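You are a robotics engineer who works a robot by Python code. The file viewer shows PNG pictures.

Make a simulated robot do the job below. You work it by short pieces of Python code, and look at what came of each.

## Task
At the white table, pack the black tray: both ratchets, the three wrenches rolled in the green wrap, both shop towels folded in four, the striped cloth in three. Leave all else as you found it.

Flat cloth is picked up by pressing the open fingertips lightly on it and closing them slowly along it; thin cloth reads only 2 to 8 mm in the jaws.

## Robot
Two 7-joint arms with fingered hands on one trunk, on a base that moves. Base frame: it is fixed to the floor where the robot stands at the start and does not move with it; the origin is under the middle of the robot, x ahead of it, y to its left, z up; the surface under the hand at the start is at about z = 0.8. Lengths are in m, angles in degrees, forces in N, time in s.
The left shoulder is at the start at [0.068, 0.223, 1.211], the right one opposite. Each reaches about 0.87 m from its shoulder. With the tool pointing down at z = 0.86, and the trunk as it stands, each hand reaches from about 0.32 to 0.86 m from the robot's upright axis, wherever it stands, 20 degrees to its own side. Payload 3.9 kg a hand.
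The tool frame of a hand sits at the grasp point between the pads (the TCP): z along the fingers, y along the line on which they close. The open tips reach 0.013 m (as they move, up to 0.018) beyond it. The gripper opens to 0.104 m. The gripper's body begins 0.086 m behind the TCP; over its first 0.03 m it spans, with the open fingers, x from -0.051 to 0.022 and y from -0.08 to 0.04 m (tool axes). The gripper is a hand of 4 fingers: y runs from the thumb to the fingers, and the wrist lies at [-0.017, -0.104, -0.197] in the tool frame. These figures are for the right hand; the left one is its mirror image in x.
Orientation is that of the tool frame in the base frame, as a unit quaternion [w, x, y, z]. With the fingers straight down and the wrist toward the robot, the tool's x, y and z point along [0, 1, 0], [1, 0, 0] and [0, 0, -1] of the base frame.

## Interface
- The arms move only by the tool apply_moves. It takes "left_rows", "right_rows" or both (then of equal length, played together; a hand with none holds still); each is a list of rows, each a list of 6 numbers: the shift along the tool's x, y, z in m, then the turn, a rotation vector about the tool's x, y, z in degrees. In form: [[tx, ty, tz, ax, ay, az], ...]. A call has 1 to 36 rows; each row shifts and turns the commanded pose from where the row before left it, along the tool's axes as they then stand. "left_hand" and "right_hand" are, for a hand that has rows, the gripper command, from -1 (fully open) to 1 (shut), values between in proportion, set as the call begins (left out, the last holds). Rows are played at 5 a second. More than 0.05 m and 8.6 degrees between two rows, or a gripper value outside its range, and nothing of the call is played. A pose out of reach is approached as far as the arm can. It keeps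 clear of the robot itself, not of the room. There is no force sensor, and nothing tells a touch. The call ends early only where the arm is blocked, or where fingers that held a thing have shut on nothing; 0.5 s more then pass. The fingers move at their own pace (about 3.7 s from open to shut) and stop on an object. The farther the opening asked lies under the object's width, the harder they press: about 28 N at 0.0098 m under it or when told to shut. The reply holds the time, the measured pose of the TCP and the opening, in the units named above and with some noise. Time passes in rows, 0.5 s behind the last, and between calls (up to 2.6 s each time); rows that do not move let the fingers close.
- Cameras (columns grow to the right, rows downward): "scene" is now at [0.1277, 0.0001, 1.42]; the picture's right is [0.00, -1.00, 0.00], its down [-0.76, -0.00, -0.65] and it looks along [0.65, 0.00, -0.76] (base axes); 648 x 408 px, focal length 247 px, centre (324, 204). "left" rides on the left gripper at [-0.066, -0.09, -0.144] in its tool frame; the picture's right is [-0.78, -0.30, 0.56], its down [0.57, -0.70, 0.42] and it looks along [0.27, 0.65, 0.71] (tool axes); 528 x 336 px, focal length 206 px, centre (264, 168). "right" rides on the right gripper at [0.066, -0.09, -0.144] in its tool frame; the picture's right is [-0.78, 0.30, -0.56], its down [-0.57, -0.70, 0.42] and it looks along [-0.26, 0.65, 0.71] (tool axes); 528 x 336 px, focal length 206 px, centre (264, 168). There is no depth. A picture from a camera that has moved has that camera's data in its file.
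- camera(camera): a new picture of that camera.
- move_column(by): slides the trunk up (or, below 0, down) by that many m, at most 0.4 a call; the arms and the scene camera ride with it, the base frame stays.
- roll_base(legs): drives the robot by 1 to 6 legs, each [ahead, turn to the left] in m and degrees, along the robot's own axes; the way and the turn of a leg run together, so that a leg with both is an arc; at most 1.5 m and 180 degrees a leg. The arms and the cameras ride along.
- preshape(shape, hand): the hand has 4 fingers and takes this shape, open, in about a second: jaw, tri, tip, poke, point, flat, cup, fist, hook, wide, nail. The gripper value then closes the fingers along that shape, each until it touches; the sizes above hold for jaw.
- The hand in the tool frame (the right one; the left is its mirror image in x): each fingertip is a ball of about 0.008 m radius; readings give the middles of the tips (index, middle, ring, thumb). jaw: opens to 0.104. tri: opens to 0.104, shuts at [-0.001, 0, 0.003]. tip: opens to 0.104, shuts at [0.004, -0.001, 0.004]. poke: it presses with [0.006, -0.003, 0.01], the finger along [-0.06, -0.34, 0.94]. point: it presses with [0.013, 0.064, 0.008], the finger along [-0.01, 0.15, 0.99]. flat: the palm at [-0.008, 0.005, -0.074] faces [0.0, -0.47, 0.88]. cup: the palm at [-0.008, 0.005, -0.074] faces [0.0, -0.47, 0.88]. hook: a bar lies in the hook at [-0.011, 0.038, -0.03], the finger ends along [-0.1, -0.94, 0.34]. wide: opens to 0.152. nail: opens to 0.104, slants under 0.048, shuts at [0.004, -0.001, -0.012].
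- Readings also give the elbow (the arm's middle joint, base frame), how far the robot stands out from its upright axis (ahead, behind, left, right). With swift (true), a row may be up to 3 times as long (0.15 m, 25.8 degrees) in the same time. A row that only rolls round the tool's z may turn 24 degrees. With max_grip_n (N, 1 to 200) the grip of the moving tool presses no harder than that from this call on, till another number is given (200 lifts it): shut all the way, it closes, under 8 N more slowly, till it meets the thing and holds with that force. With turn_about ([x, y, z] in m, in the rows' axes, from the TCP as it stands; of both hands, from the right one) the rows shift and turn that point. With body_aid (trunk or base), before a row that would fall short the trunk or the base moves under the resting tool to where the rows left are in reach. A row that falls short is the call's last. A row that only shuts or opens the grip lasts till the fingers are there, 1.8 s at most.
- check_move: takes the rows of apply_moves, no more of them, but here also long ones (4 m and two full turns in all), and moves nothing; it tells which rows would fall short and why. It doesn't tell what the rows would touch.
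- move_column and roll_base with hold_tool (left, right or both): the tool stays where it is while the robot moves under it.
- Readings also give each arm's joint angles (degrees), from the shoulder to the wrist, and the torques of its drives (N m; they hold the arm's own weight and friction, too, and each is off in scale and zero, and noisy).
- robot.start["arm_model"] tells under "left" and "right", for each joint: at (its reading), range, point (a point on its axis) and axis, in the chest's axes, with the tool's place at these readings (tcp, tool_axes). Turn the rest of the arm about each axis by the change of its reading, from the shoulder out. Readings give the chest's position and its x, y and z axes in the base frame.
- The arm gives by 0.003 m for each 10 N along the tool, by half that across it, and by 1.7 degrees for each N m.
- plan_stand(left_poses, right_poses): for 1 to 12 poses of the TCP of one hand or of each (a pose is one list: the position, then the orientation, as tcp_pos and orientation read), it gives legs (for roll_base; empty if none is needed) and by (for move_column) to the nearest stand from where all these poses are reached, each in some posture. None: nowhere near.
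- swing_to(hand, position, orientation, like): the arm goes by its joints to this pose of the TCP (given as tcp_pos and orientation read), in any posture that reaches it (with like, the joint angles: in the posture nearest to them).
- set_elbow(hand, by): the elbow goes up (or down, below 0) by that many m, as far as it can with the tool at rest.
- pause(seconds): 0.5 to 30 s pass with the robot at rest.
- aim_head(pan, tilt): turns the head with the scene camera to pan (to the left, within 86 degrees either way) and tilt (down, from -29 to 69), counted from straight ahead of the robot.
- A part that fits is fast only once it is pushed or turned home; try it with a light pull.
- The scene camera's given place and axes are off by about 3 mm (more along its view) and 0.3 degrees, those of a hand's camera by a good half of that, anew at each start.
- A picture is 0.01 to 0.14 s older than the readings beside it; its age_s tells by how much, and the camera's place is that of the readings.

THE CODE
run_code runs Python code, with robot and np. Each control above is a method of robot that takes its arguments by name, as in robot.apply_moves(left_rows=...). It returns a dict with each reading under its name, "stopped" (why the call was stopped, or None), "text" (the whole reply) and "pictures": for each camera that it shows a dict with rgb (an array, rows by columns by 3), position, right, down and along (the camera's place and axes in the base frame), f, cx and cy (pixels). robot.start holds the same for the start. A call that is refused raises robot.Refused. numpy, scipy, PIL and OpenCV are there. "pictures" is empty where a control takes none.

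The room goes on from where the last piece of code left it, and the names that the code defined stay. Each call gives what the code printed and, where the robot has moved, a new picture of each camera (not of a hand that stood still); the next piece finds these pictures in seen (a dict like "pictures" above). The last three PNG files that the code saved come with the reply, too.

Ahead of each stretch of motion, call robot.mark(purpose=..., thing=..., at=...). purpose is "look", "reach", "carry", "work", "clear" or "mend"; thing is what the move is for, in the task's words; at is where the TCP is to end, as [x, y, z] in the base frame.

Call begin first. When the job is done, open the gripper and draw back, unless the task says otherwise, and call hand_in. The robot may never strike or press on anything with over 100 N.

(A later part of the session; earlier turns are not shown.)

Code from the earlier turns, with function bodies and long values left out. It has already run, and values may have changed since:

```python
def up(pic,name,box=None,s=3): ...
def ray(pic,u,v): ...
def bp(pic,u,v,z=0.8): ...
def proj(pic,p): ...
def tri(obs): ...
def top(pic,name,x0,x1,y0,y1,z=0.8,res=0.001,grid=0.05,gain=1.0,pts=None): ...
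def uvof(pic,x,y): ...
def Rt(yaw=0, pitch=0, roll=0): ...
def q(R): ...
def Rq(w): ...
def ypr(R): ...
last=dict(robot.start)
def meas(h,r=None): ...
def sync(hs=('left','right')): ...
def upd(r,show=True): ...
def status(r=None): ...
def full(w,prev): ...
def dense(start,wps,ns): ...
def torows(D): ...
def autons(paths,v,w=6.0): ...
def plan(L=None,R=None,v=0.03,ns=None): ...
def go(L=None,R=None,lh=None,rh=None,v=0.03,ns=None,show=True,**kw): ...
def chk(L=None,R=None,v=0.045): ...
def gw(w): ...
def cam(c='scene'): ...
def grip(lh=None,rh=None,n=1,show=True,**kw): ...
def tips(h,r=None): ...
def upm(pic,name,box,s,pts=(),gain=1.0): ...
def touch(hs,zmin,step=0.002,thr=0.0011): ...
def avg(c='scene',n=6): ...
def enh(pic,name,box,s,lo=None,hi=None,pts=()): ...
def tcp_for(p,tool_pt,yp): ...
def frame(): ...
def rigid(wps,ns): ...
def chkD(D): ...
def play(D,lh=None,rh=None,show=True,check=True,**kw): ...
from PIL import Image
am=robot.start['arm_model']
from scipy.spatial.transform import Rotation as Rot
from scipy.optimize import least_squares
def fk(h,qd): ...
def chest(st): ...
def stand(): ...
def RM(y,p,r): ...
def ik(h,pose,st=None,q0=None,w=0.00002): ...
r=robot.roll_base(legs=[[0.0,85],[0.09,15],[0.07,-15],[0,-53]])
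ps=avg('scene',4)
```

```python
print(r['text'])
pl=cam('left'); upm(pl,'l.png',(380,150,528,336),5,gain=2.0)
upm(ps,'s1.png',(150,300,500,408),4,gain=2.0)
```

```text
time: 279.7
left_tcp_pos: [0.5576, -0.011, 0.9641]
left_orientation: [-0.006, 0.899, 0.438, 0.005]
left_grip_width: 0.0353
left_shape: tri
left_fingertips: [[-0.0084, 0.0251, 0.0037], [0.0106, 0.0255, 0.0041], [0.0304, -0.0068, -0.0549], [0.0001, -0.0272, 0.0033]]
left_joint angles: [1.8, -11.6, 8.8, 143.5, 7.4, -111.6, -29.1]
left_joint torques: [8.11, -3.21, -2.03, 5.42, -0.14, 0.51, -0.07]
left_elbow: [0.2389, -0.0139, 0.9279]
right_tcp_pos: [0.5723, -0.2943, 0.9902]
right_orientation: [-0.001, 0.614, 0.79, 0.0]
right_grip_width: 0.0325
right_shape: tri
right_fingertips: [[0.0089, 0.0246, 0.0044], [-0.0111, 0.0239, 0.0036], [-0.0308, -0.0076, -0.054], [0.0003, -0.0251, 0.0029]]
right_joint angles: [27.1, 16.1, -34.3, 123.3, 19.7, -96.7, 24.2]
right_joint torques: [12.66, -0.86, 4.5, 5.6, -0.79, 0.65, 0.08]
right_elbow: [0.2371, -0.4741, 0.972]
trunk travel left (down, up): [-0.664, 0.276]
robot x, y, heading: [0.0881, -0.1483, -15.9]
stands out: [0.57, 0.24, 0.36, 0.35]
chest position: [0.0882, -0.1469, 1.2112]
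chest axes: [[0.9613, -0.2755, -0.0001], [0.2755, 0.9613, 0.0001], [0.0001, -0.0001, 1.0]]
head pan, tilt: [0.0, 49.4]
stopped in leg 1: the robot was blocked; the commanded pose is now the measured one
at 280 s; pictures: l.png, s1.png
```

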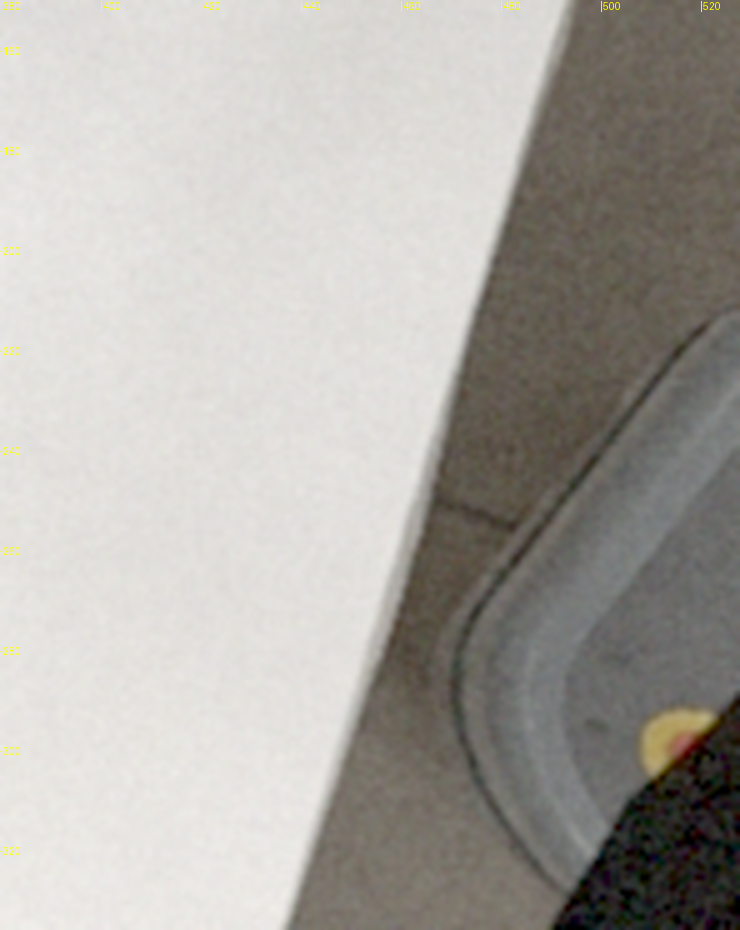

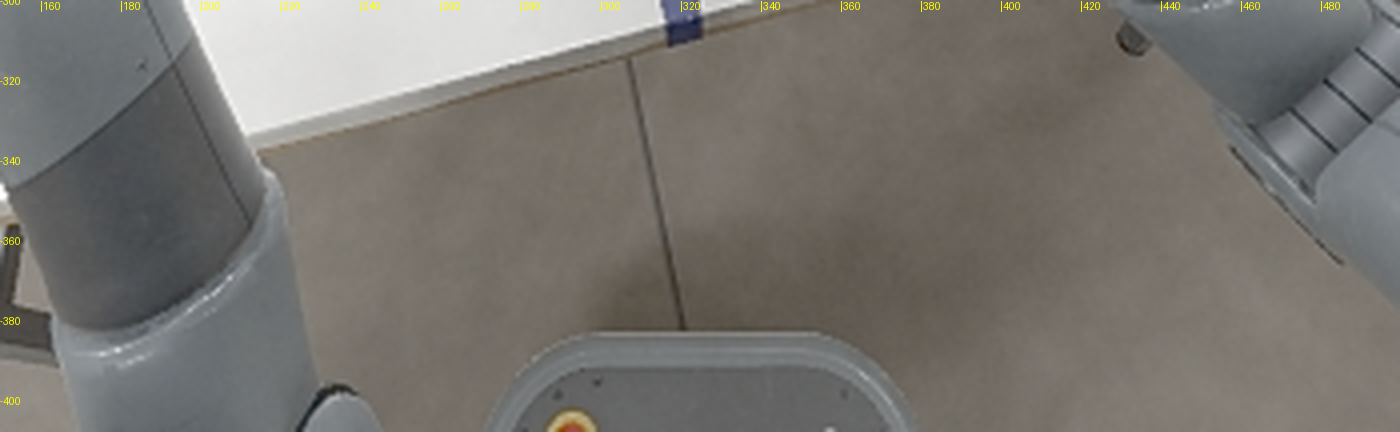

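```python
pose=[0.675,0.06,1.0,-16,0,0]
print(ik('left',pose,q0=[20,20,0,115,0,-90,0]))
robot.mark(purpose='mend',thing='grey shop towel',at=pose[:3])
r=robot.swing_to(hand='left',position=pose[:3],orientation=list(q(Rt(*pose[3:]))),like=[25,22,0,120,10,-100,10])
upd(r,False); sync(); status(); print(r['stopped'],r['left_joint torques'],r['left_elbow'])
```

```text
([14, 14, 17, 126, 17, -105, -2], 0.0, [0.33, 0.09, 0.95])
left pos [0.6752 0.0598 0.9998] ypr [-15.8   0.1  -0.1] err mm [0. 0. 0.] w 0.0353 tri q [0, 50, 7, 129, 44, -86, 26]
right pos [ 0.5721 -0.2942  0.9898] ypr [14.3 -0.1  0.1] err mm [0. 0. 0.] w 0.0325 tri q [27, 16, -34, 123, 20, -97, 24]
t 282.1 base [0.0881, -0.1483, -15.9] chest z 1.2102
None [8.02, 8.82, 6.29, 4.4, -0.85, 0.6, -0.09] [0.3099, 0.2561, 1.0289]
at 282 s; pictures: scene, left
```

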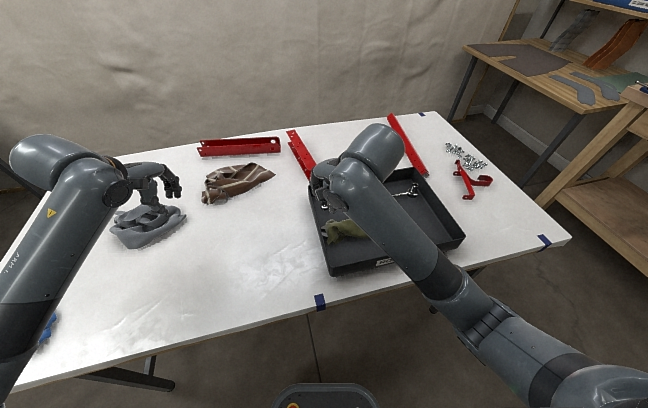

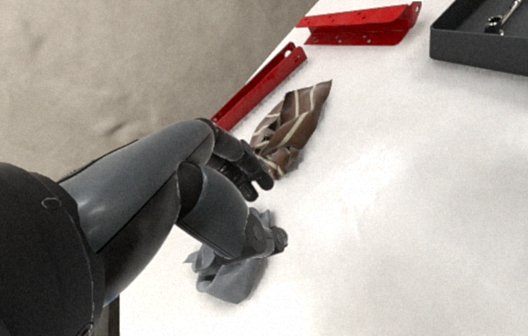

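```python
robot.mark(purpose='reach',thing='grey shop towel',at=[0.53,0.44,1.0])
r=robot.roll_base(legs=[[-0.10,0],[0,63],[0.16,-32]])
upd(r,False); sync(); status(); print(r['stopped'])
ps=avg('scene',4); Image.fromarray(ps['rgb'].astype(np.uint8)).resize((1296,816),Image.LANCZOS).save('s.png')
```

```text
left pos [0.5108 0.4571 0.9995] ypr [16.7 -0.2  0. ] err mm [0. 0. 0.] w 0.0353 tri q [1, 50, 7, 129, 44, -86, 25]
right pos [0.6152 0.1034 0.9902] ypr [46.9 -0.1  0.1] err mm [0. 0. 0.] w 0.0325 tri q [27, 16, -34, 123, 20, -97, 24]
t 288.0 base [0.1296, -0.033, 16.9] chest z 1.2102
None
at 288 s; pictures: scene, right, left, s.png
```

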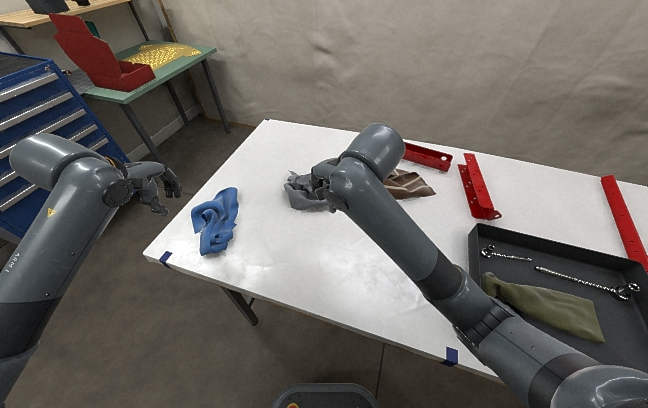

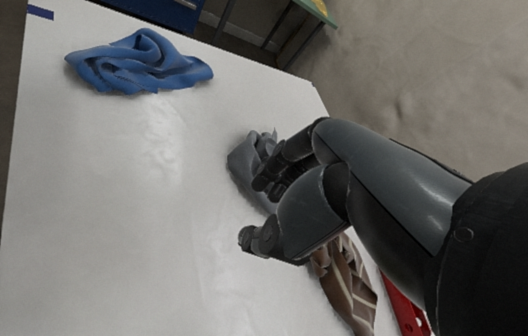

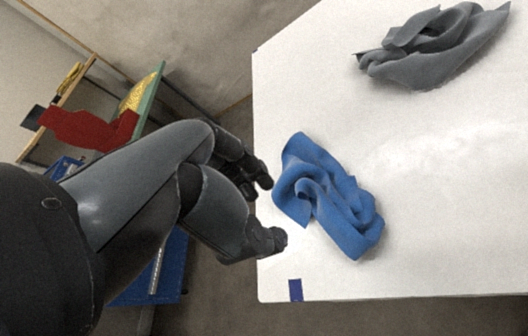

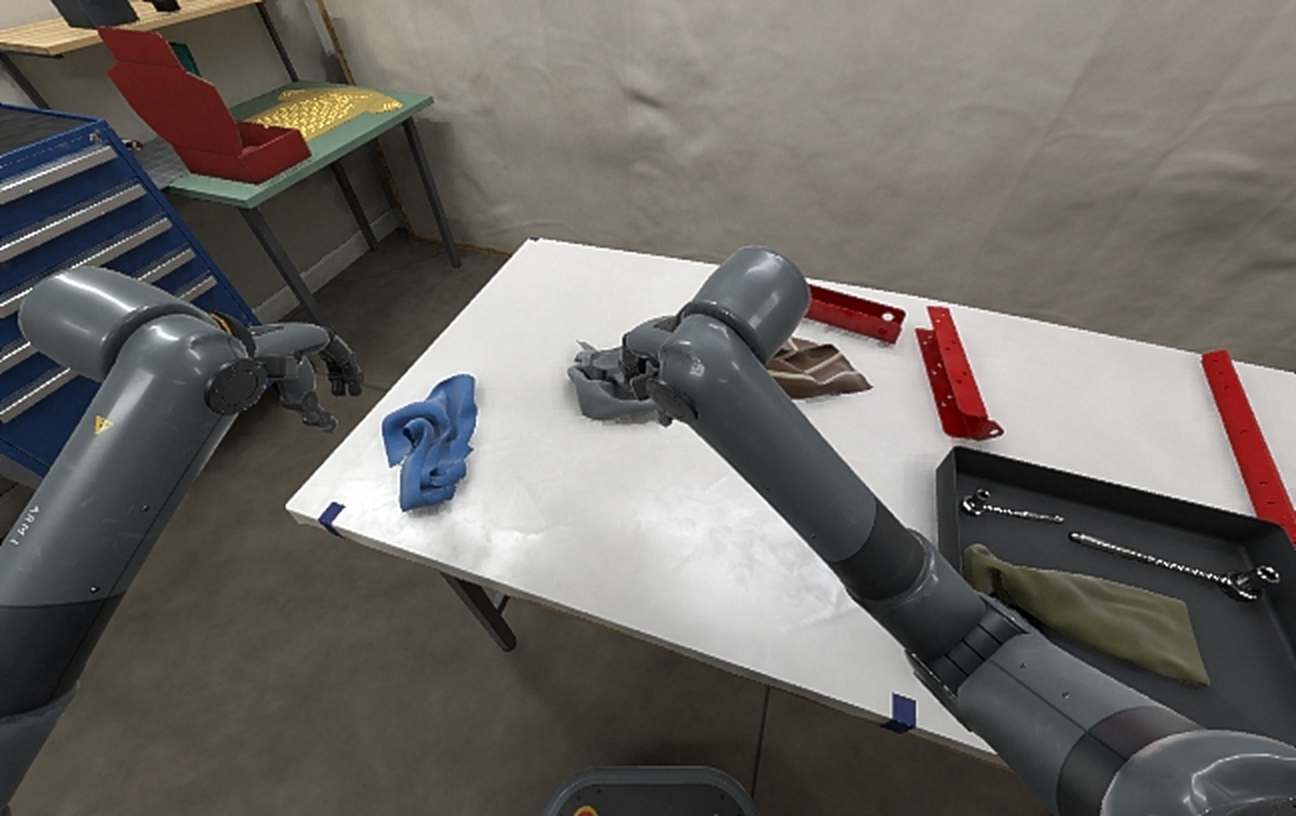

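```python
pl=avg('left',8); pr=avg('right',6); ps=avg('scene',8)
PL0,PR0,PS0=pl,pr,ps
enh(pl,'l1.png',(345,0,520,100),7)
enh(pl,'l2.png',(260,120,400,270),7)
enh(pr,'r1.png',(55,15,225,105),7)
```

```text
at 288 s; pictures: l1.png, l2.png, r1.png
```

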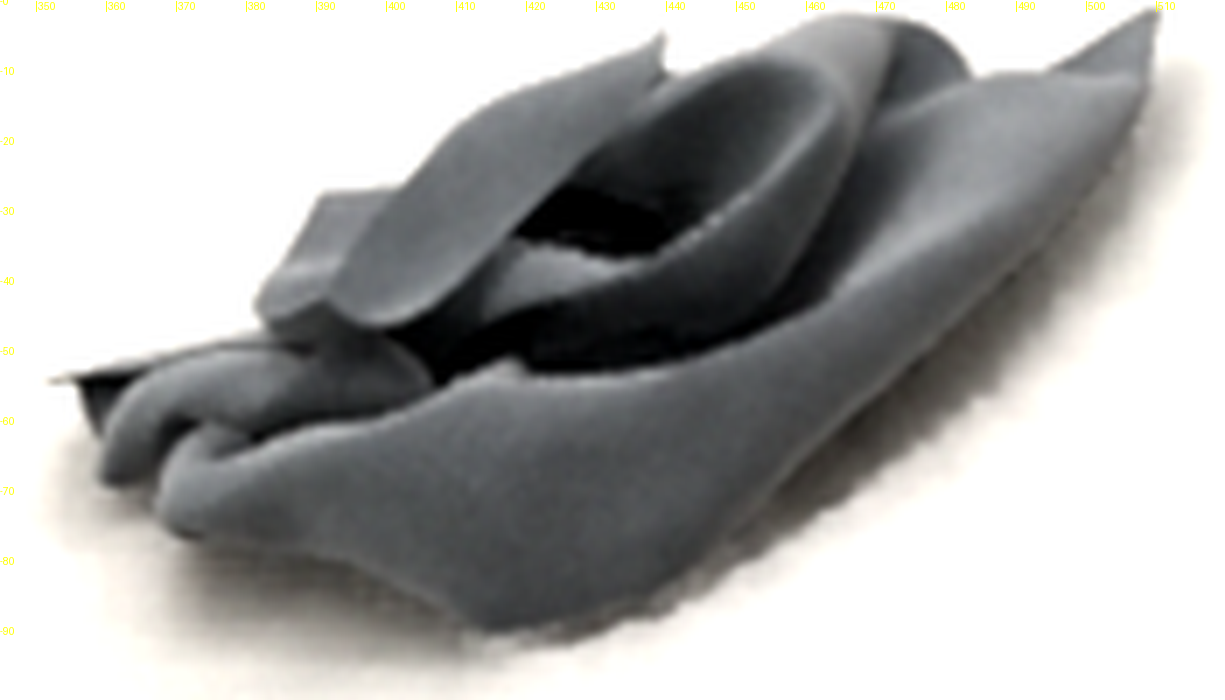

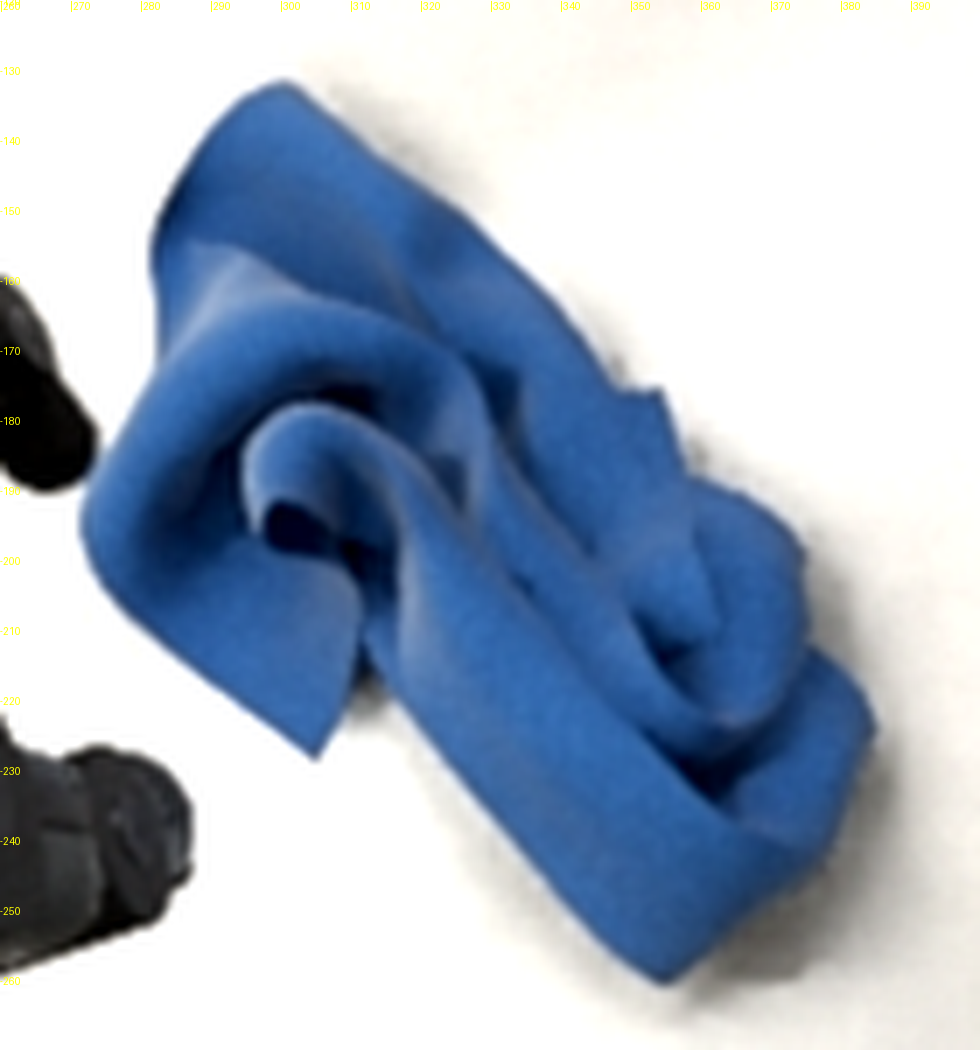

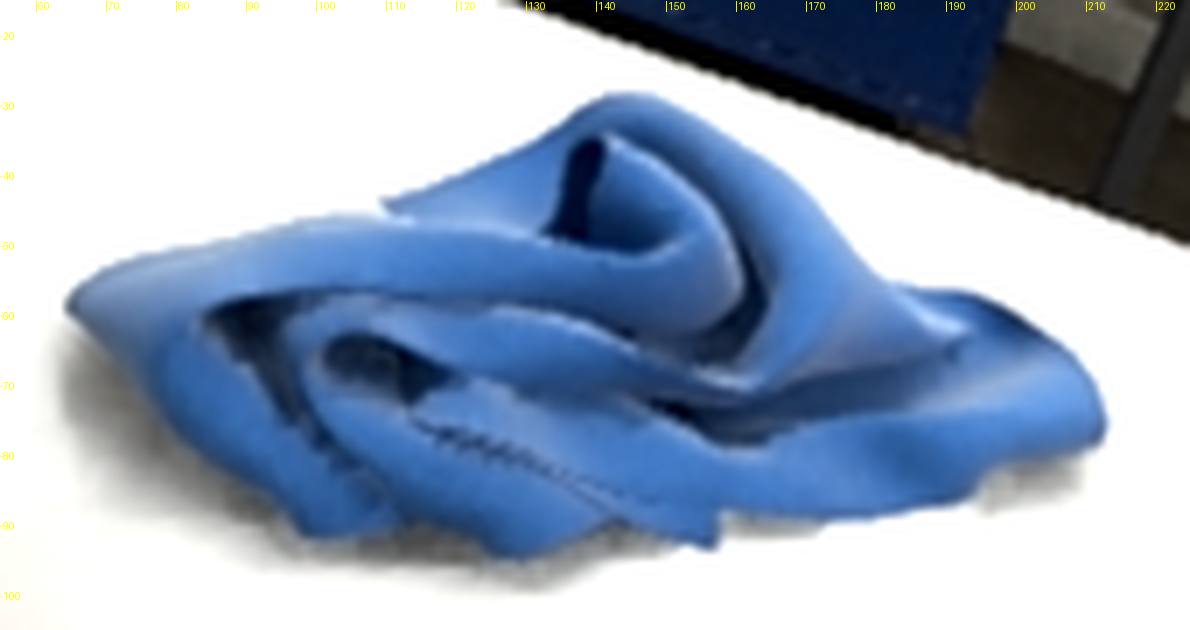

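```python
enh(ps,'s1.png',(275,155,345,220),12)
enh(pr,'r1.png',(215,115,295,220),9)
for z in (0.81,0.83,0.85):
    print(z,[np.round(bp(pl,u,v,z),3) for u,v in [(510,2),(352,54),(439,5),(391,28)]])
print('blue A',tri([(pl,305,228),(pr,109,44)]),'B',tri([(pl,354,176),(pr,157,93)]))
print('grey L',tri([(pl,352,54),(ps,289,171)]))
```

```text
0.81 [array([0.81 , 0.103, 0.81 ]), array([0.898, 0.32 , 0.81 ]), array([0.894, 0.159, 0.81 ]), array([0.908, 0.236, 0.81 ])]
0.83 [array([0.788, 0.119, 0.83 ]), array([0.871, 0.323, 0.83 ]), array([0.867, 0.171, 0.83 ]), array([0.88 , 0.244, 0.83 ])]
0.85 [array([0.766, 0.135, 0.85 ]), array([0.844, 0.325, 0.85 ]), array([0.84 , 0.184, 0.85 ]), array([0.852, 0.252, 0.85 ])]
blue A (array([0.54753637, 0.5076111 , 0.78892965]), [array([1.1, 2. ]), array([ 2.2, -0.3])]) B (array([0.61442815, 0.4007943 , 0.79255554]), [array([1.1, 1.6]), array([ 1.7, -0.5])])
grey L (array([0.86252987, 0.32015521, 0.8258426 ]), [array([2.9, 3.1]), array([-0.4, -2.4])])
at 288 s; pictures: s1.png, r1.png
```

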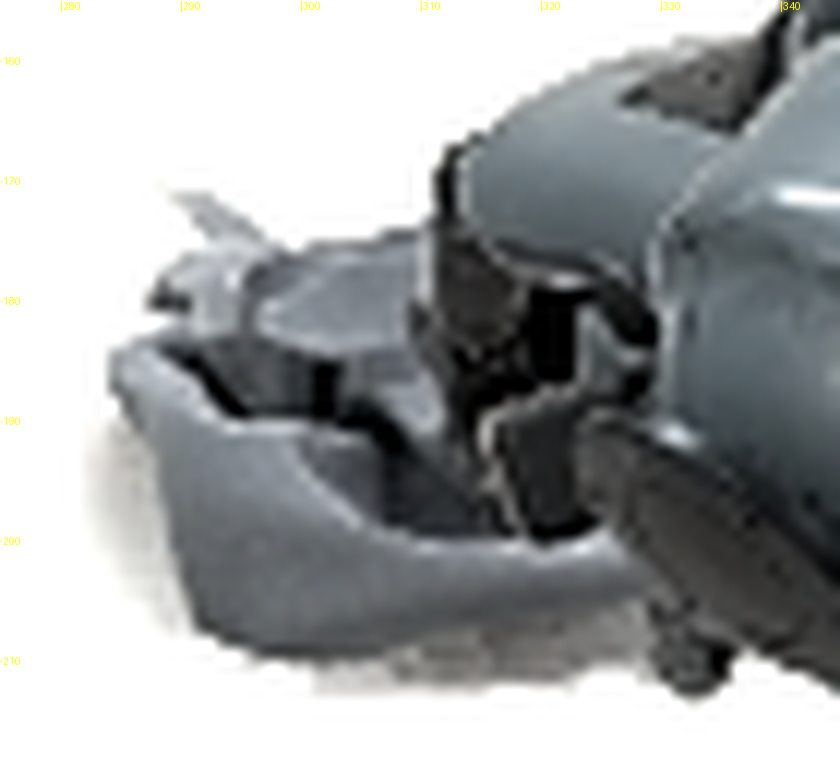

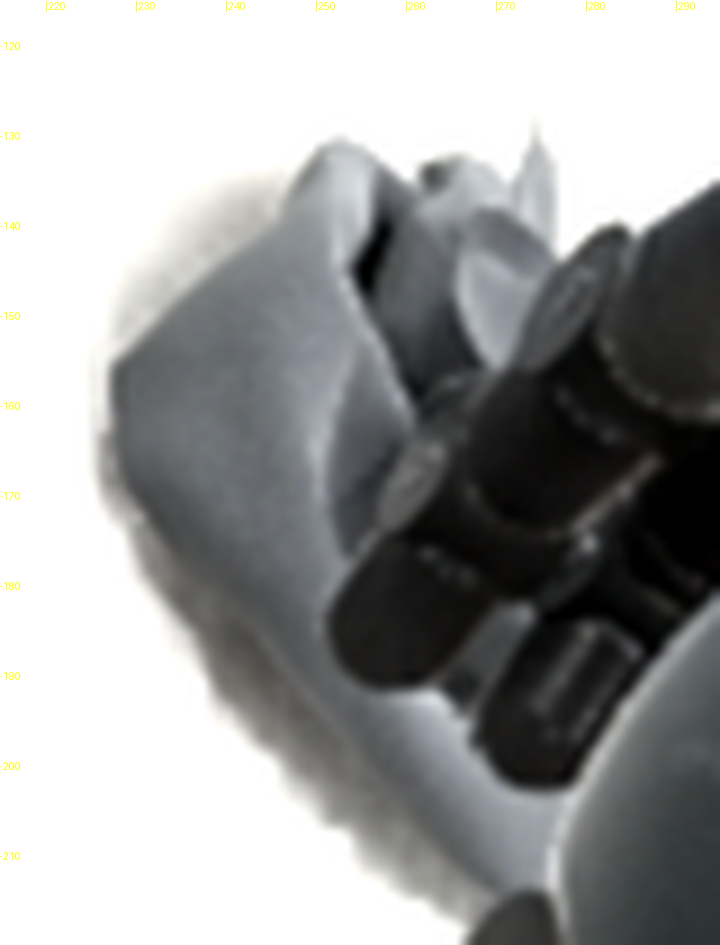

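```python
robot.mark(purpose='reach',thing='grey shop towel',at=[0.83,0.35,0.93])
go(L=[[0.68,0.41,0.98,12,5,0],[0.83,0.36,0.93,8,12,0]],R=[[0.70,0.07,0.97,30,3,0],[0.78,0.06,0.93,15,8,0]],ns=[5,5])
pl=avg('left',8); pr=avg('right',6); ps=avg('scene',8)
PL1,PR1,PS1=pl,pr,ps
print([proj(p,[0.80,0.21,0.82]) for p in (pl,pr,ps)])
```

```text
left pos [0.8298 0.3601 0.9311] ypr [ 8.  11.7  0.3] err mm [-0.2  0.1  1.1] w 0.0353 tri q [47, 26, -30, 68, 26, -53, 24]
right pos [0.7797 0.0598 0.9295] ypr [15.2  7.8  0. ] err mm [-0.3 -0.2 -0.5] w 0.0325 tri q [29, 16, -30, 98, 0, -78, 41]
t 290.4 base [0.1296, -0.033, 16.9] chest z 1.2102
[array([505.25573754, 223.71531437]), array([130.41065243, 147.77851107]), array([312.12177989, 187.85417392])]
at 290 s; pictures: scene, right, left
```

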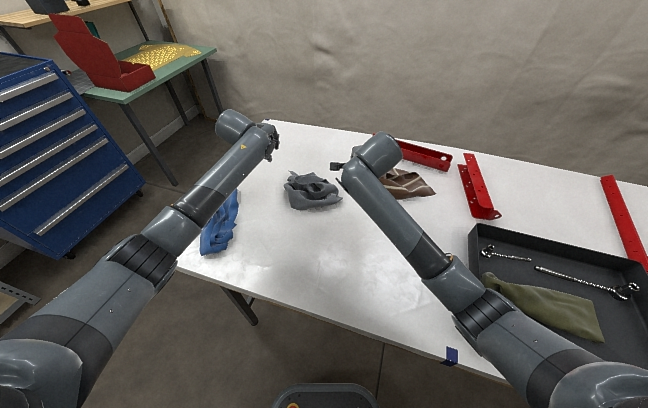

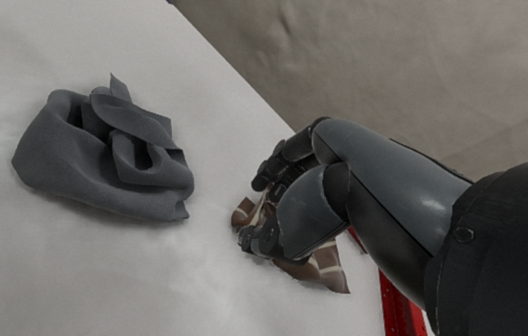

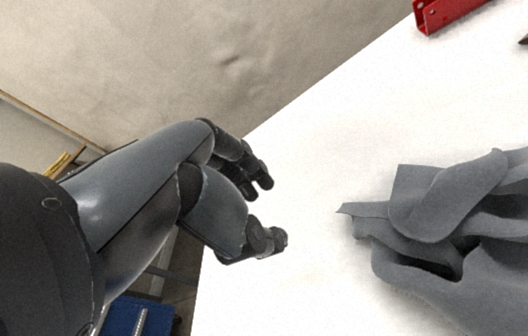

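```python
enh(pl,'l1.png',(325,130,528,336),5)
enh(pr,'r1.png',(0,60,210,235),6,lo=10,hi=130)
enh(ps,'s1.png',(275,160,350,220),12)
```

```text
at 290 s; pictures: l1.png, r1.png, s1.png
```

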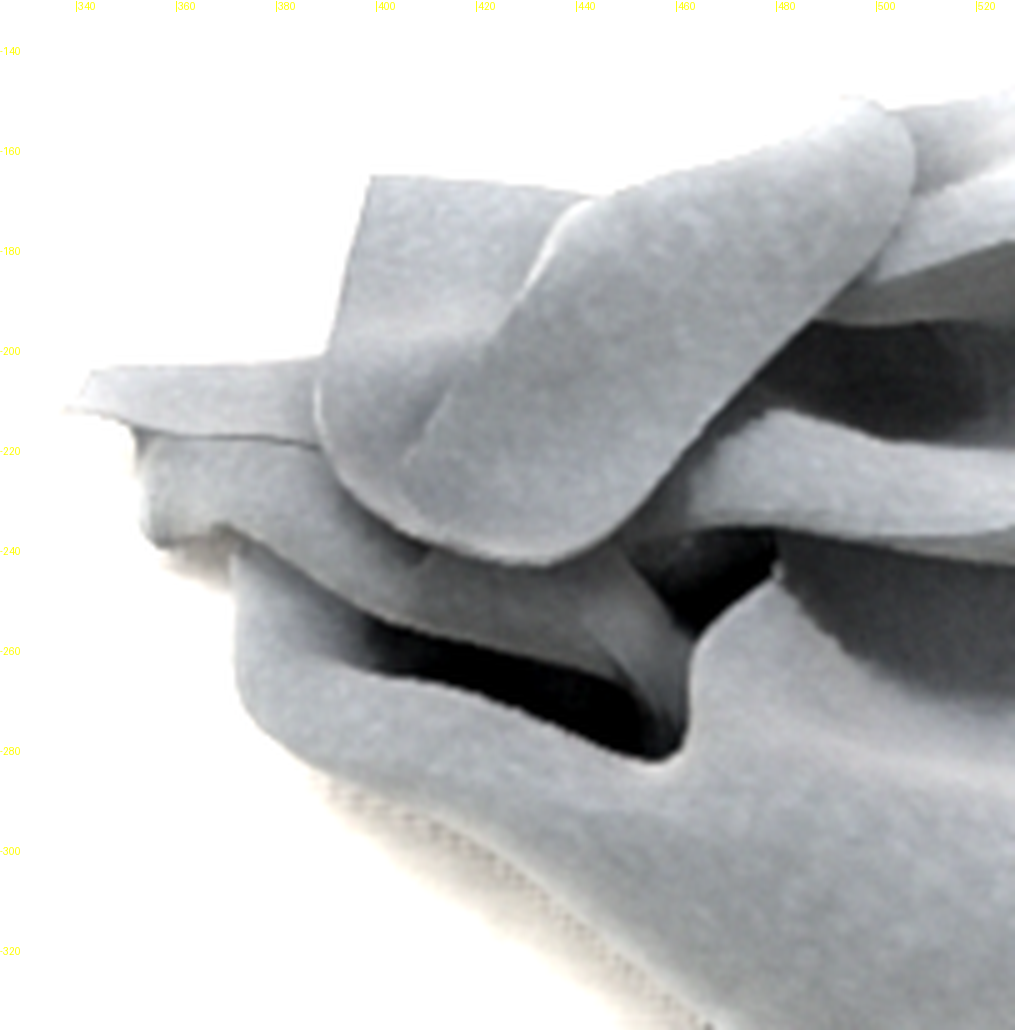

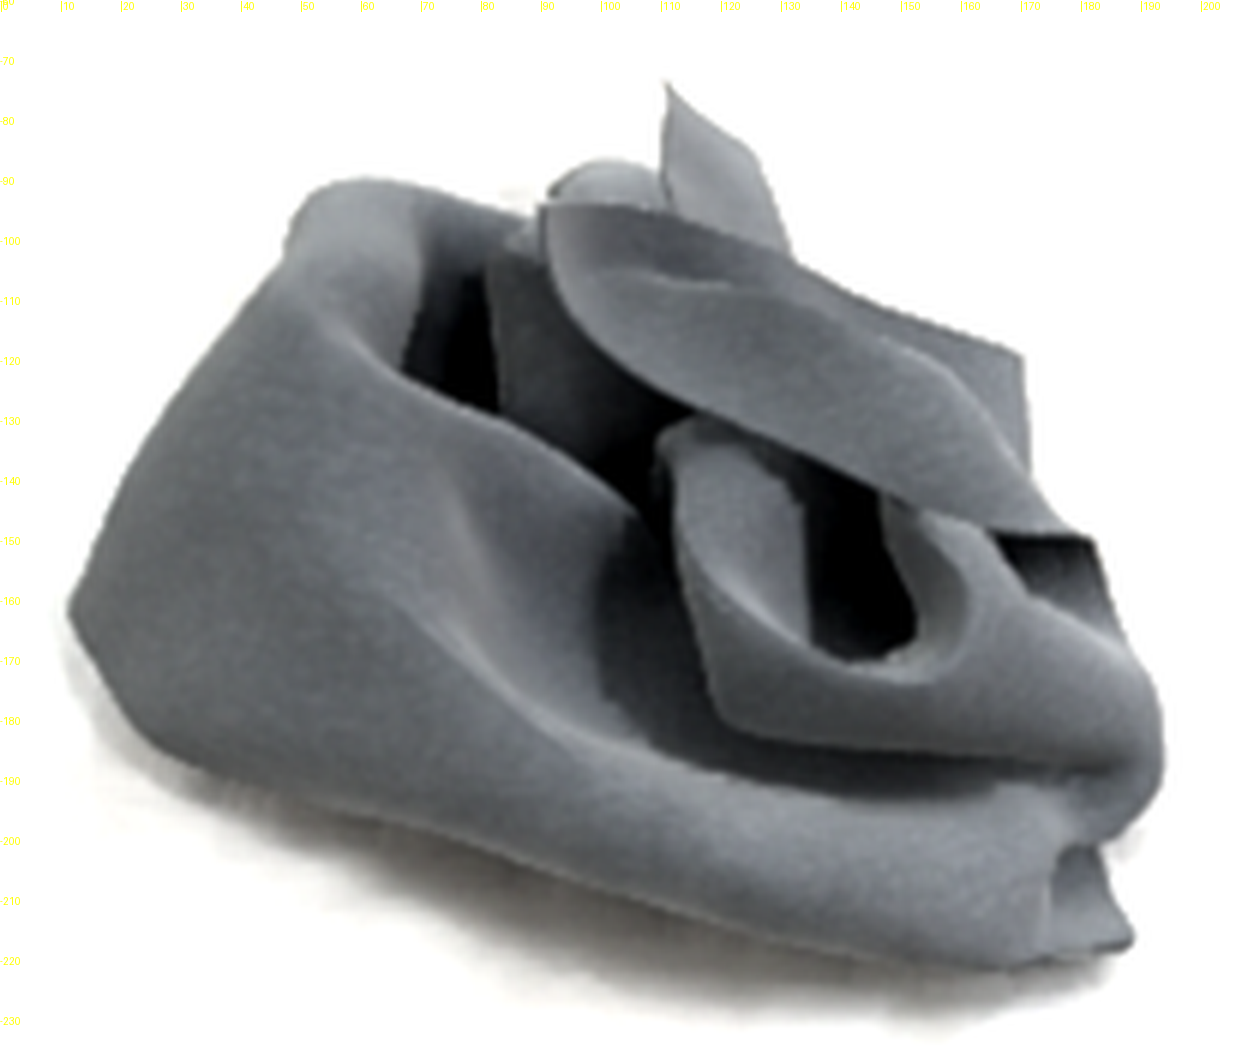

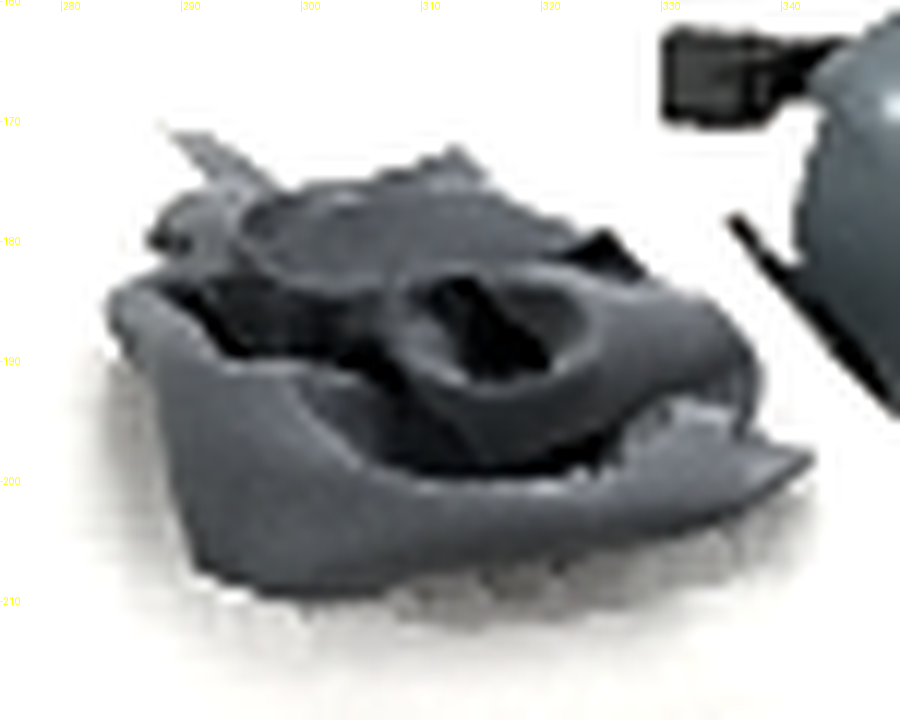

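```python
np.set_printoptions(precision=4,suppress=True)
print('C2 LL',tri([(PL0,351.5,54),(PL1,338,211)]))
print('C2 LR',tri([(PR1,111,73),(PL1,338,211)]))
print('C2 all',tri([(PR1,111,73),(PL1,338,211),(PL0,351.5,54),(PS1,288,170.3),(PR0,274.3,127.5)]))
print('C2b',tri([(PR1,125,85),(PL1,343,204)]))
print('C1 LL',tri([(PL0,391,27.5),(PL1,399,165)]))
print('C1 LR',tri([(PR1,170,119),(PL1,399,165)]))
print('C1 all',tri([(PR1,170,119),(PL1,399,165),(PL0,391,27.5),(PS1,313,172)]))
print('C3',tri([(PR1,188.5,216),(PL0,510.5,1.5),(PS1,343,198)]))
print('top',tri([(PR1,182,150),(PL1,494,149),(PL0,439.5,5)]))
top(PL1,'t.png',0.72,0.95,0.14,0.38,z=0.825,res=0.0003,grid=0.02,gain=1.3)
top(PR1,'t2.png',0.68,0.95,0.06,0.38,z=0.825,res=0.0003,grid=0.02,gain=1.8)
```

```text
C2 LL (array([0.8584, 0.3242, 0.8394]), [array([0.4, 0. ]), array([-0.6, -0.1])])
C2 LR (array([0.8694, 0.3294, 0.8149]), [array([ 2.7, -0.7]), array([0.8, 2.9])])
C2 all (array([0.8646, 0.3233, 0.8229]), [array([ 3.4, -1.8]), array([4. , 1.3]), array([1.9, 4.5]), array([ 0.2, -1.6]), array([ 0.3, -1.9])])
C2b (array([0.8904, 0.3239, 0.7932]), [array([ 2.2, -0.7]), array([0.7, 2.4])])
C1 LL (array([0.8902, 0.2418, 0.8241]), [array([-0.3,  0.1]), array([ 0.5, -0.1])])
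C1 LR (array([0.9035, 0.2396, 0.7997]), [array([ 2.3, -1.1]), array([1.2, 3. ])])
C1 all (array([0.8972, 0.2382, 0.8088]), [array([ 1.7, -3.2]), array([3.5, 1.8]), array([1.2, 4.1]), array([ 0.4, -1.6])])
C3 (array([0.8007, 0.1025, 0.8087]), [array([ 1.8, -2.8]), array([4.5, 3.5]), array([-0.2, -1.3])])
top (array([0.8529, 0.1755, 0.8332]), [array([ 3.3, -4.4]), array([4.3, 1.2]), array([0.9, 3.2])])
at 290 s; pictures: t.png, t2.png
```

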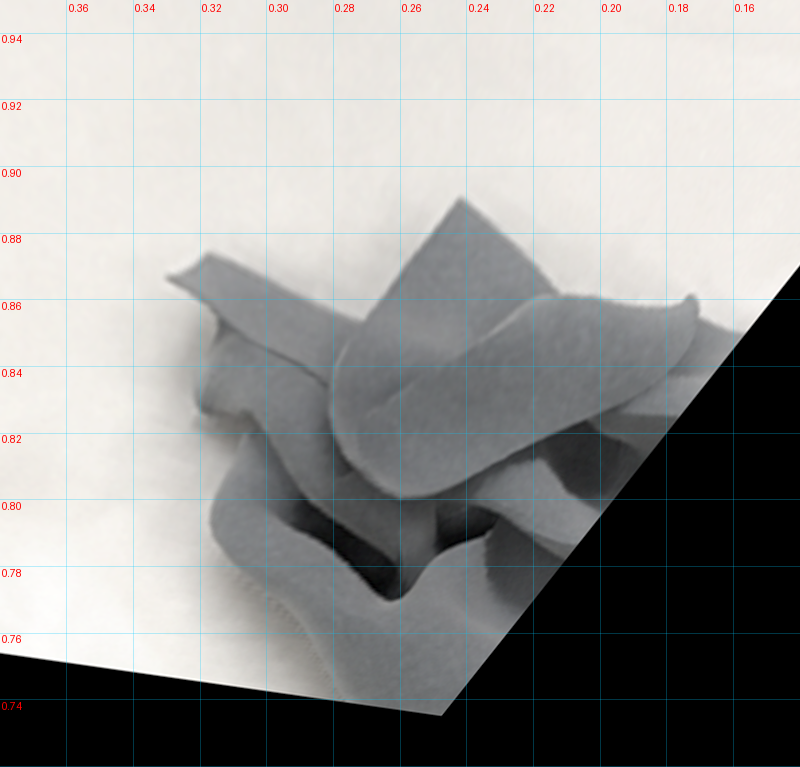

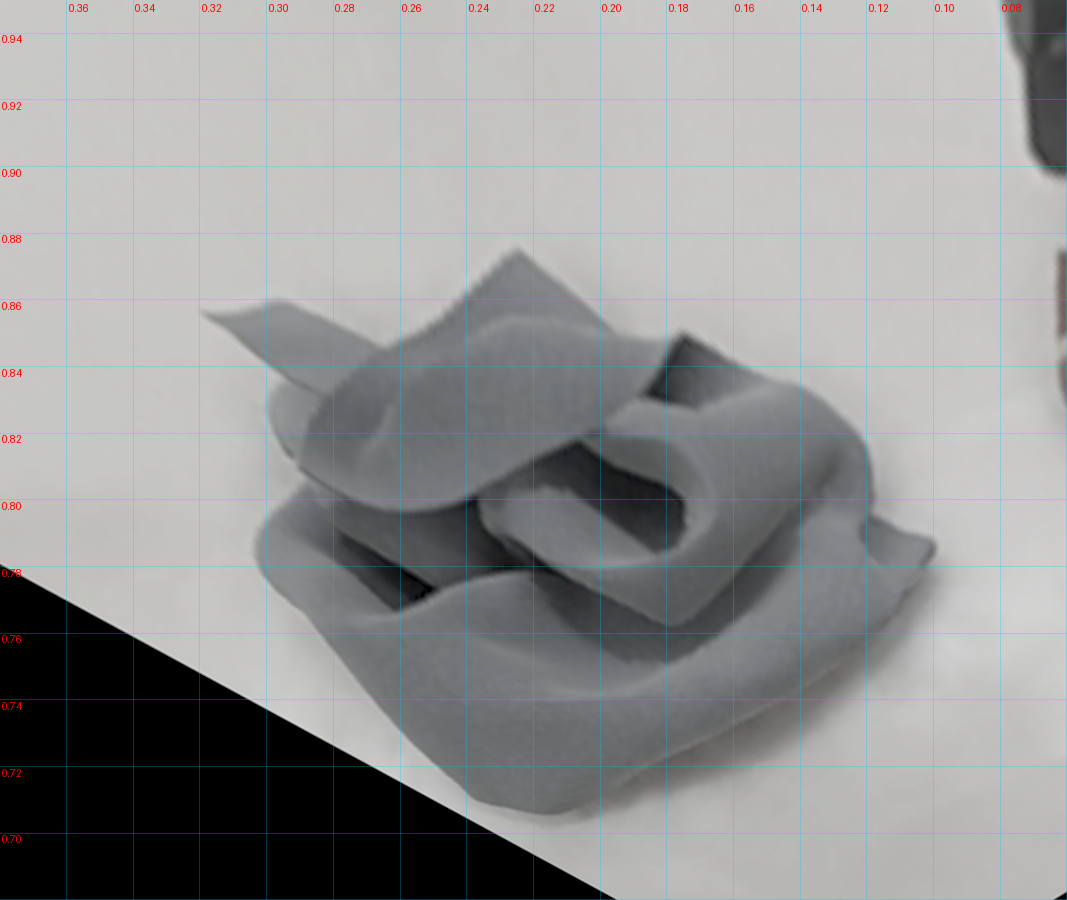

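```python
for pose in ([0.878,0.243,0.815,0,0,0],[0.878,0.243,0.815,0,4,0],[0.878,0.243,0.815,10,0,0]):
    print(ik('left',pose),ik('right',pose))
    print(chk(L=[[0.875,0.27,0.88,5,5,0],pose]))
def shifted(p,d):
    p=dict(p); p['position']=np.array(p['position'])+np.array(d); return p
dl=[-0.010,-0.005,-0.005]
print('C1',tri([(PR1,170,119),(shifted(PL1,dl),399,165),(shifted(PL0,dl),391,27.5),(PS1,313,172)]))
print('C2',tri([(PR1,111,73),(shifted(PL1,dl),338,211),(shifted(PL0,dl),351.5,54),(PS1,288,170.3)]))
```

```text
([74, 7, -95, 21, 87, -29, 21], 12.9, [0.42, 0.23, 1.13]) ([81, -6, -131, 21, 88, -37, 86], 41.9, [0.49, -0.04, 1.13])
left hand would fall short: row 4, 5 (row 4: the arm is stretched; short by 0.006 m and 1.0 degrees; the last pose is in reach with the trunk moved by -0.1 m; with body_aid the robot looks for a place from which the rows are in reach)
left fingertips at the last pose, as now bent (base frame): [[0.902, 0.234, 0.812], [0.902, 0.254, 0.812], [0.87, 0.273, 0.87], [0.85, 0.243, 0.813]]
None
([73, 7, -93, 21, 84, -26, 22], 5.0, [0.42, 0.23, 1.12]) ([81, -8, -137, 21, 88, -36, 91], 36.9, [0.48, -0.03, 1.13])
left hand would fall short: row 5 (row 5: the arm is stretched; short by 0.018 m and 1.0 degrees; the last pose is in reach with the trunk moved by -0.05 m; with body_aid the robot looks for a place from which the rows are in reach)
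left fingertips at the last pose, as now bent (base frame): [[0.903, 0.234, 0.814], [0.903, 0.254, 0.814], [0.867, 0.273, 0.869], [0.851, 0.243, 0.811]]
None
([76, 5, -106, 21, 86, -29, 40], 10.9, [0.43, 0.22, 1.13]) ([80, -5, -128, 21, 88, -32, 75], 36.3, [0.49, -0.04, 1.13])
left hand would fall short: row 4, 5 (row 4: the arm is stretched; short by 0.004 m and 0.0 degrees; the last pose is in reach with the trunk moved by -0.05 m; with body_aid the robot looks for a place from which the rows are in reach)
left fingertips at the last pose, as now bent (base frame): [[0.904, 0.238, 0.812], [0.9, 0.258, 0.812], [0.865, 0.271, 0.87], [0.851, 0.238, 0.813]]
None
C1 (array([0.8872, 0.2346, 0.8114]), [array([-1., -1.]), array([ 0.7, -1.2]), array([-0. ,  1.2]), array([ 0.4, -0.2])])
C2 (array([0.8544, 0.319 , 0.8269]), [array([-1.2, -1. ]), array([ 0.5, -1.6]), array([0.5, 1.3]), array([ 0.1, -0.4])])
at 290 s; pictures: scene
```

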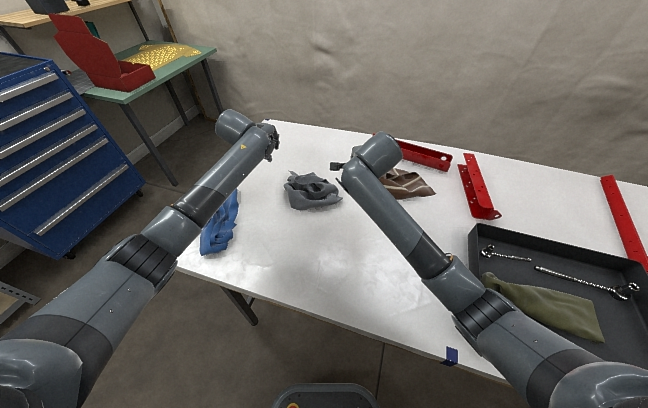

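```python
st=[0.1296+0.05*np.cos(np.radians(16.9)),-0.033+0.05*np.sin(np.radians(16.9)),16.9,1.21]
print(ik('left',[0.86,0.308,0.833,-15,0,0],st),ik('left',[0.86,0.308,0.833,-15,4,0],st))
robot.mark(purpose='reach',thing='grey shop towel',at=[0.862,0.325,0.868])
r=robot.roll_base(legs=[[0.05,0]]); upd(r,False); sync(); status()
PL2=avg('left',4)
go(L=[[0.864,0.335,0.868,-15,3,0]],lh=gw(0.034),ns=[5])
PL3=avg('left',6)
enh(PL2,'l0.png',(300,170,500,336),5)
enh(PL3,'l1.png',(230,150,450,336),5,pts=[[0.864,0.324,0.832]])
```

```text
([50, 5, -6, 48, 26, -59, -20], 0.0, [0.42, 0.27, 1.04]) ([46, 5, -6, 53, 26, -57, -21], 0.0, [0.41, 0.27, 1.03])
left pos [0.879  0.3748 0.9295] ypr [ 7.9 12.   0.1] err mm [0. 0. 0.] w 0.0353 tri q [46, 26, -30, 68, 26, -52, 24]
right pos [0.829  0.0741 0.9294] ypr [15.2  7.8 -0.1] err mm [0. 0. 0.] w 0.0325 tri q [29, 16, -30, 98, 0, -78, 41]
t 291.9 base [0.1768, -0.0229, 16.8] chest z 1.2102
left pos [0.8631 0.3339 0.8686] ypr [-15.1   3.1   0.4] err mm [-0.9 -1.1  0.6] w 0.0347 tri q [51, 25, -34, 58, 51, -53, -8]
right pos [0.8283 0.0736 0.9301] ypr [15.2  7.8 -0.1] err mm [-0.7 -0.5  0.7] w 0.0325 tri q [29, 16, -30, 98, 0, -78, 41]
t 293.3 base [0.1766, -0.023, 16.8] chest z 1.2103
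at 293 s; pictures: scene, right, left, l0.png, l1.png
```

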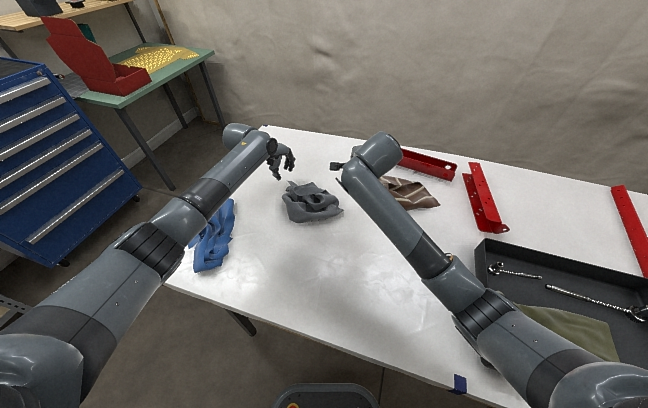

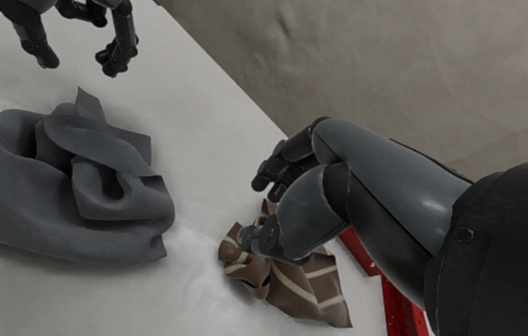

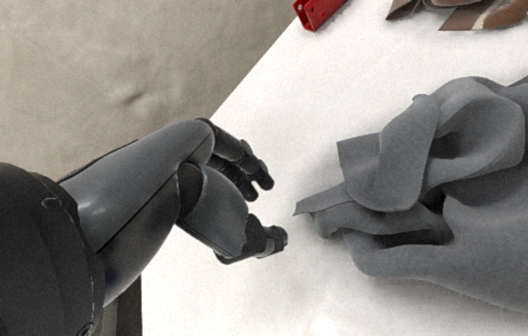

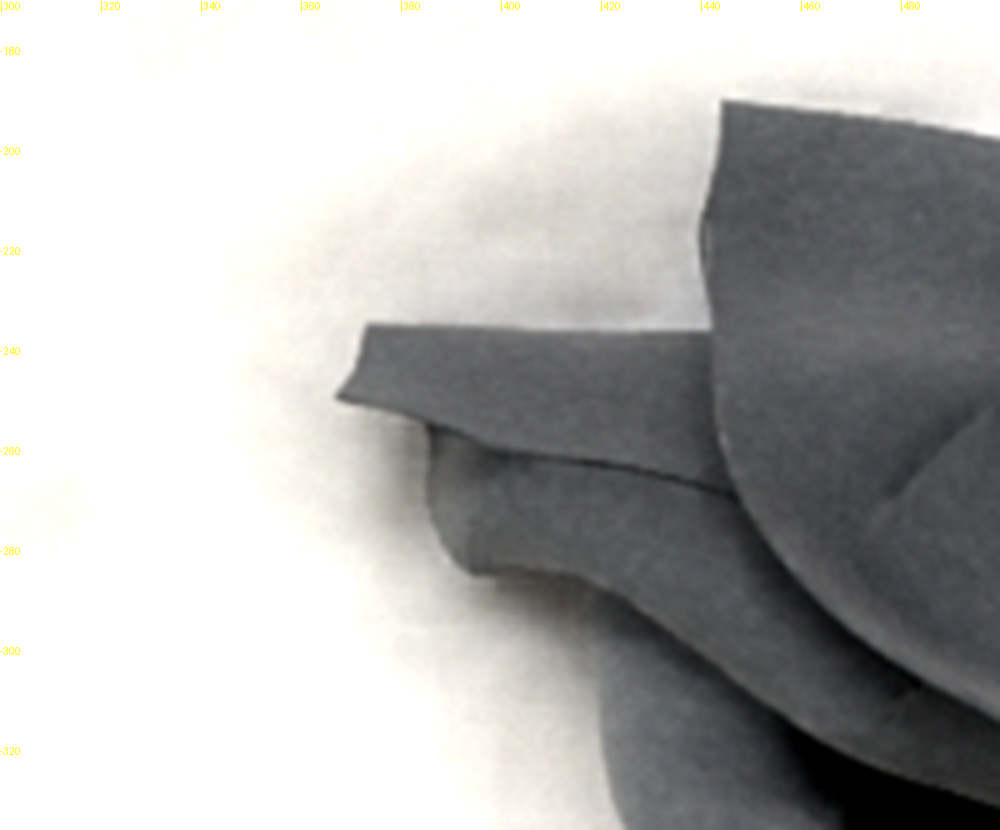

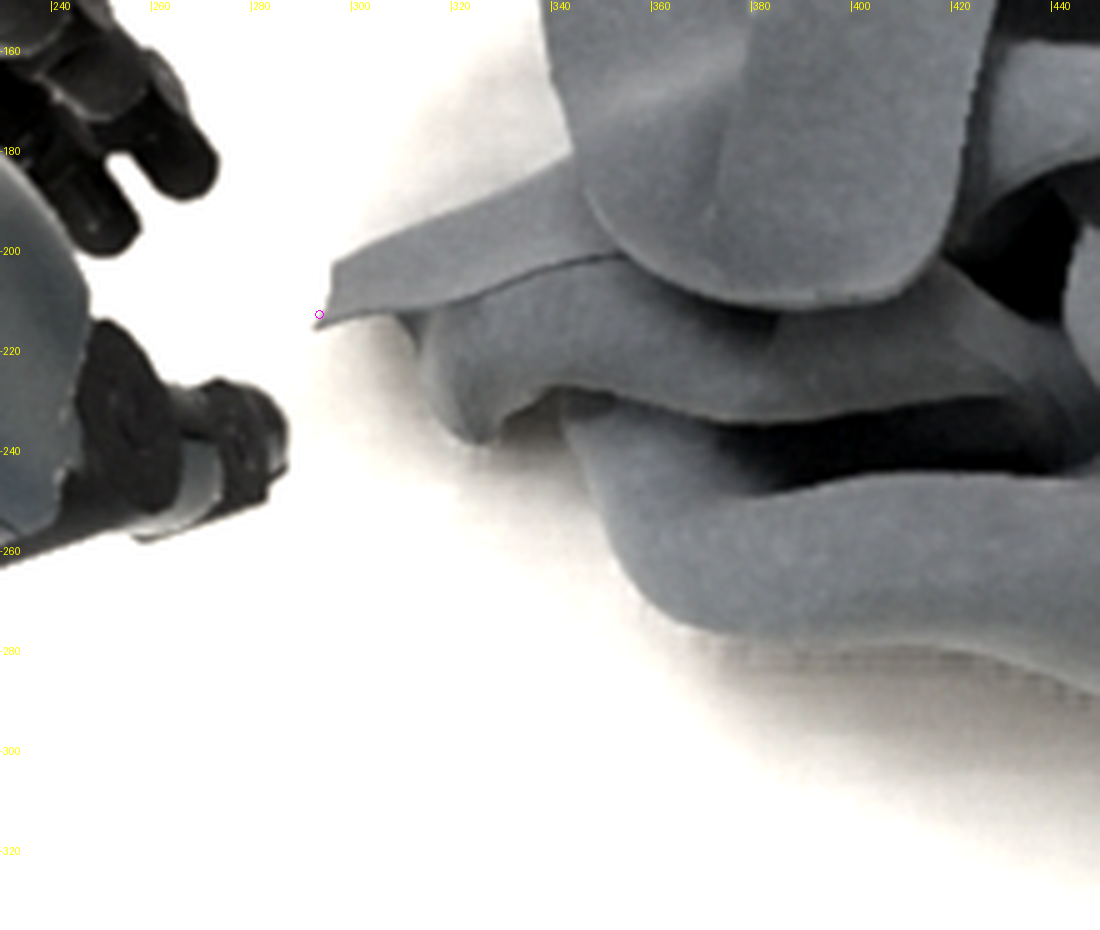

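```python
print('tip',tri([(PL1,338,211),(PL2,367,249.5),(PL3,292.5,215.5)]))
print('ridge',tri([(PL1,343,204),(PL2,373,234.5),(PL3,296.5,202.5)]))
print('arch foot',tri([(PL1,357,239),(PL2,394,284),(PL3,326,238)]))
PR3=avg('right',6)
enh(PR3,'r1.png',(20,20,170,170),6,lo=5,hi=150,pts=list(tips('left')))
print(tips('left'))
```

```text
tip (array([0.8559, 0.3244, 0.8427]), [array([-1.2,  0.5]), array([ 0.9, -0.7]), array([ 0.5, -0.1])])
ridge (array([0.8742, 0.3168, 0.8251]), [array([ 0.5, -1.1]), array([-0. ,  0.5]), array([-0.2,  0.9])])
arch foot (array([0.83  , 0.3196, 0.819 ]), [array([ 0.4, -0.3]), array([ 0.6, -0. ]), array([-0.7,  0.8])])
[[0.8853 0.3193 0.8662]
 [0.8907 0.3375 0.8659]
 [0.8615 0.3654 0.9233]
 [0.8376 0.3404 0.8643]]
at 293 s; pictures: r1.png
```

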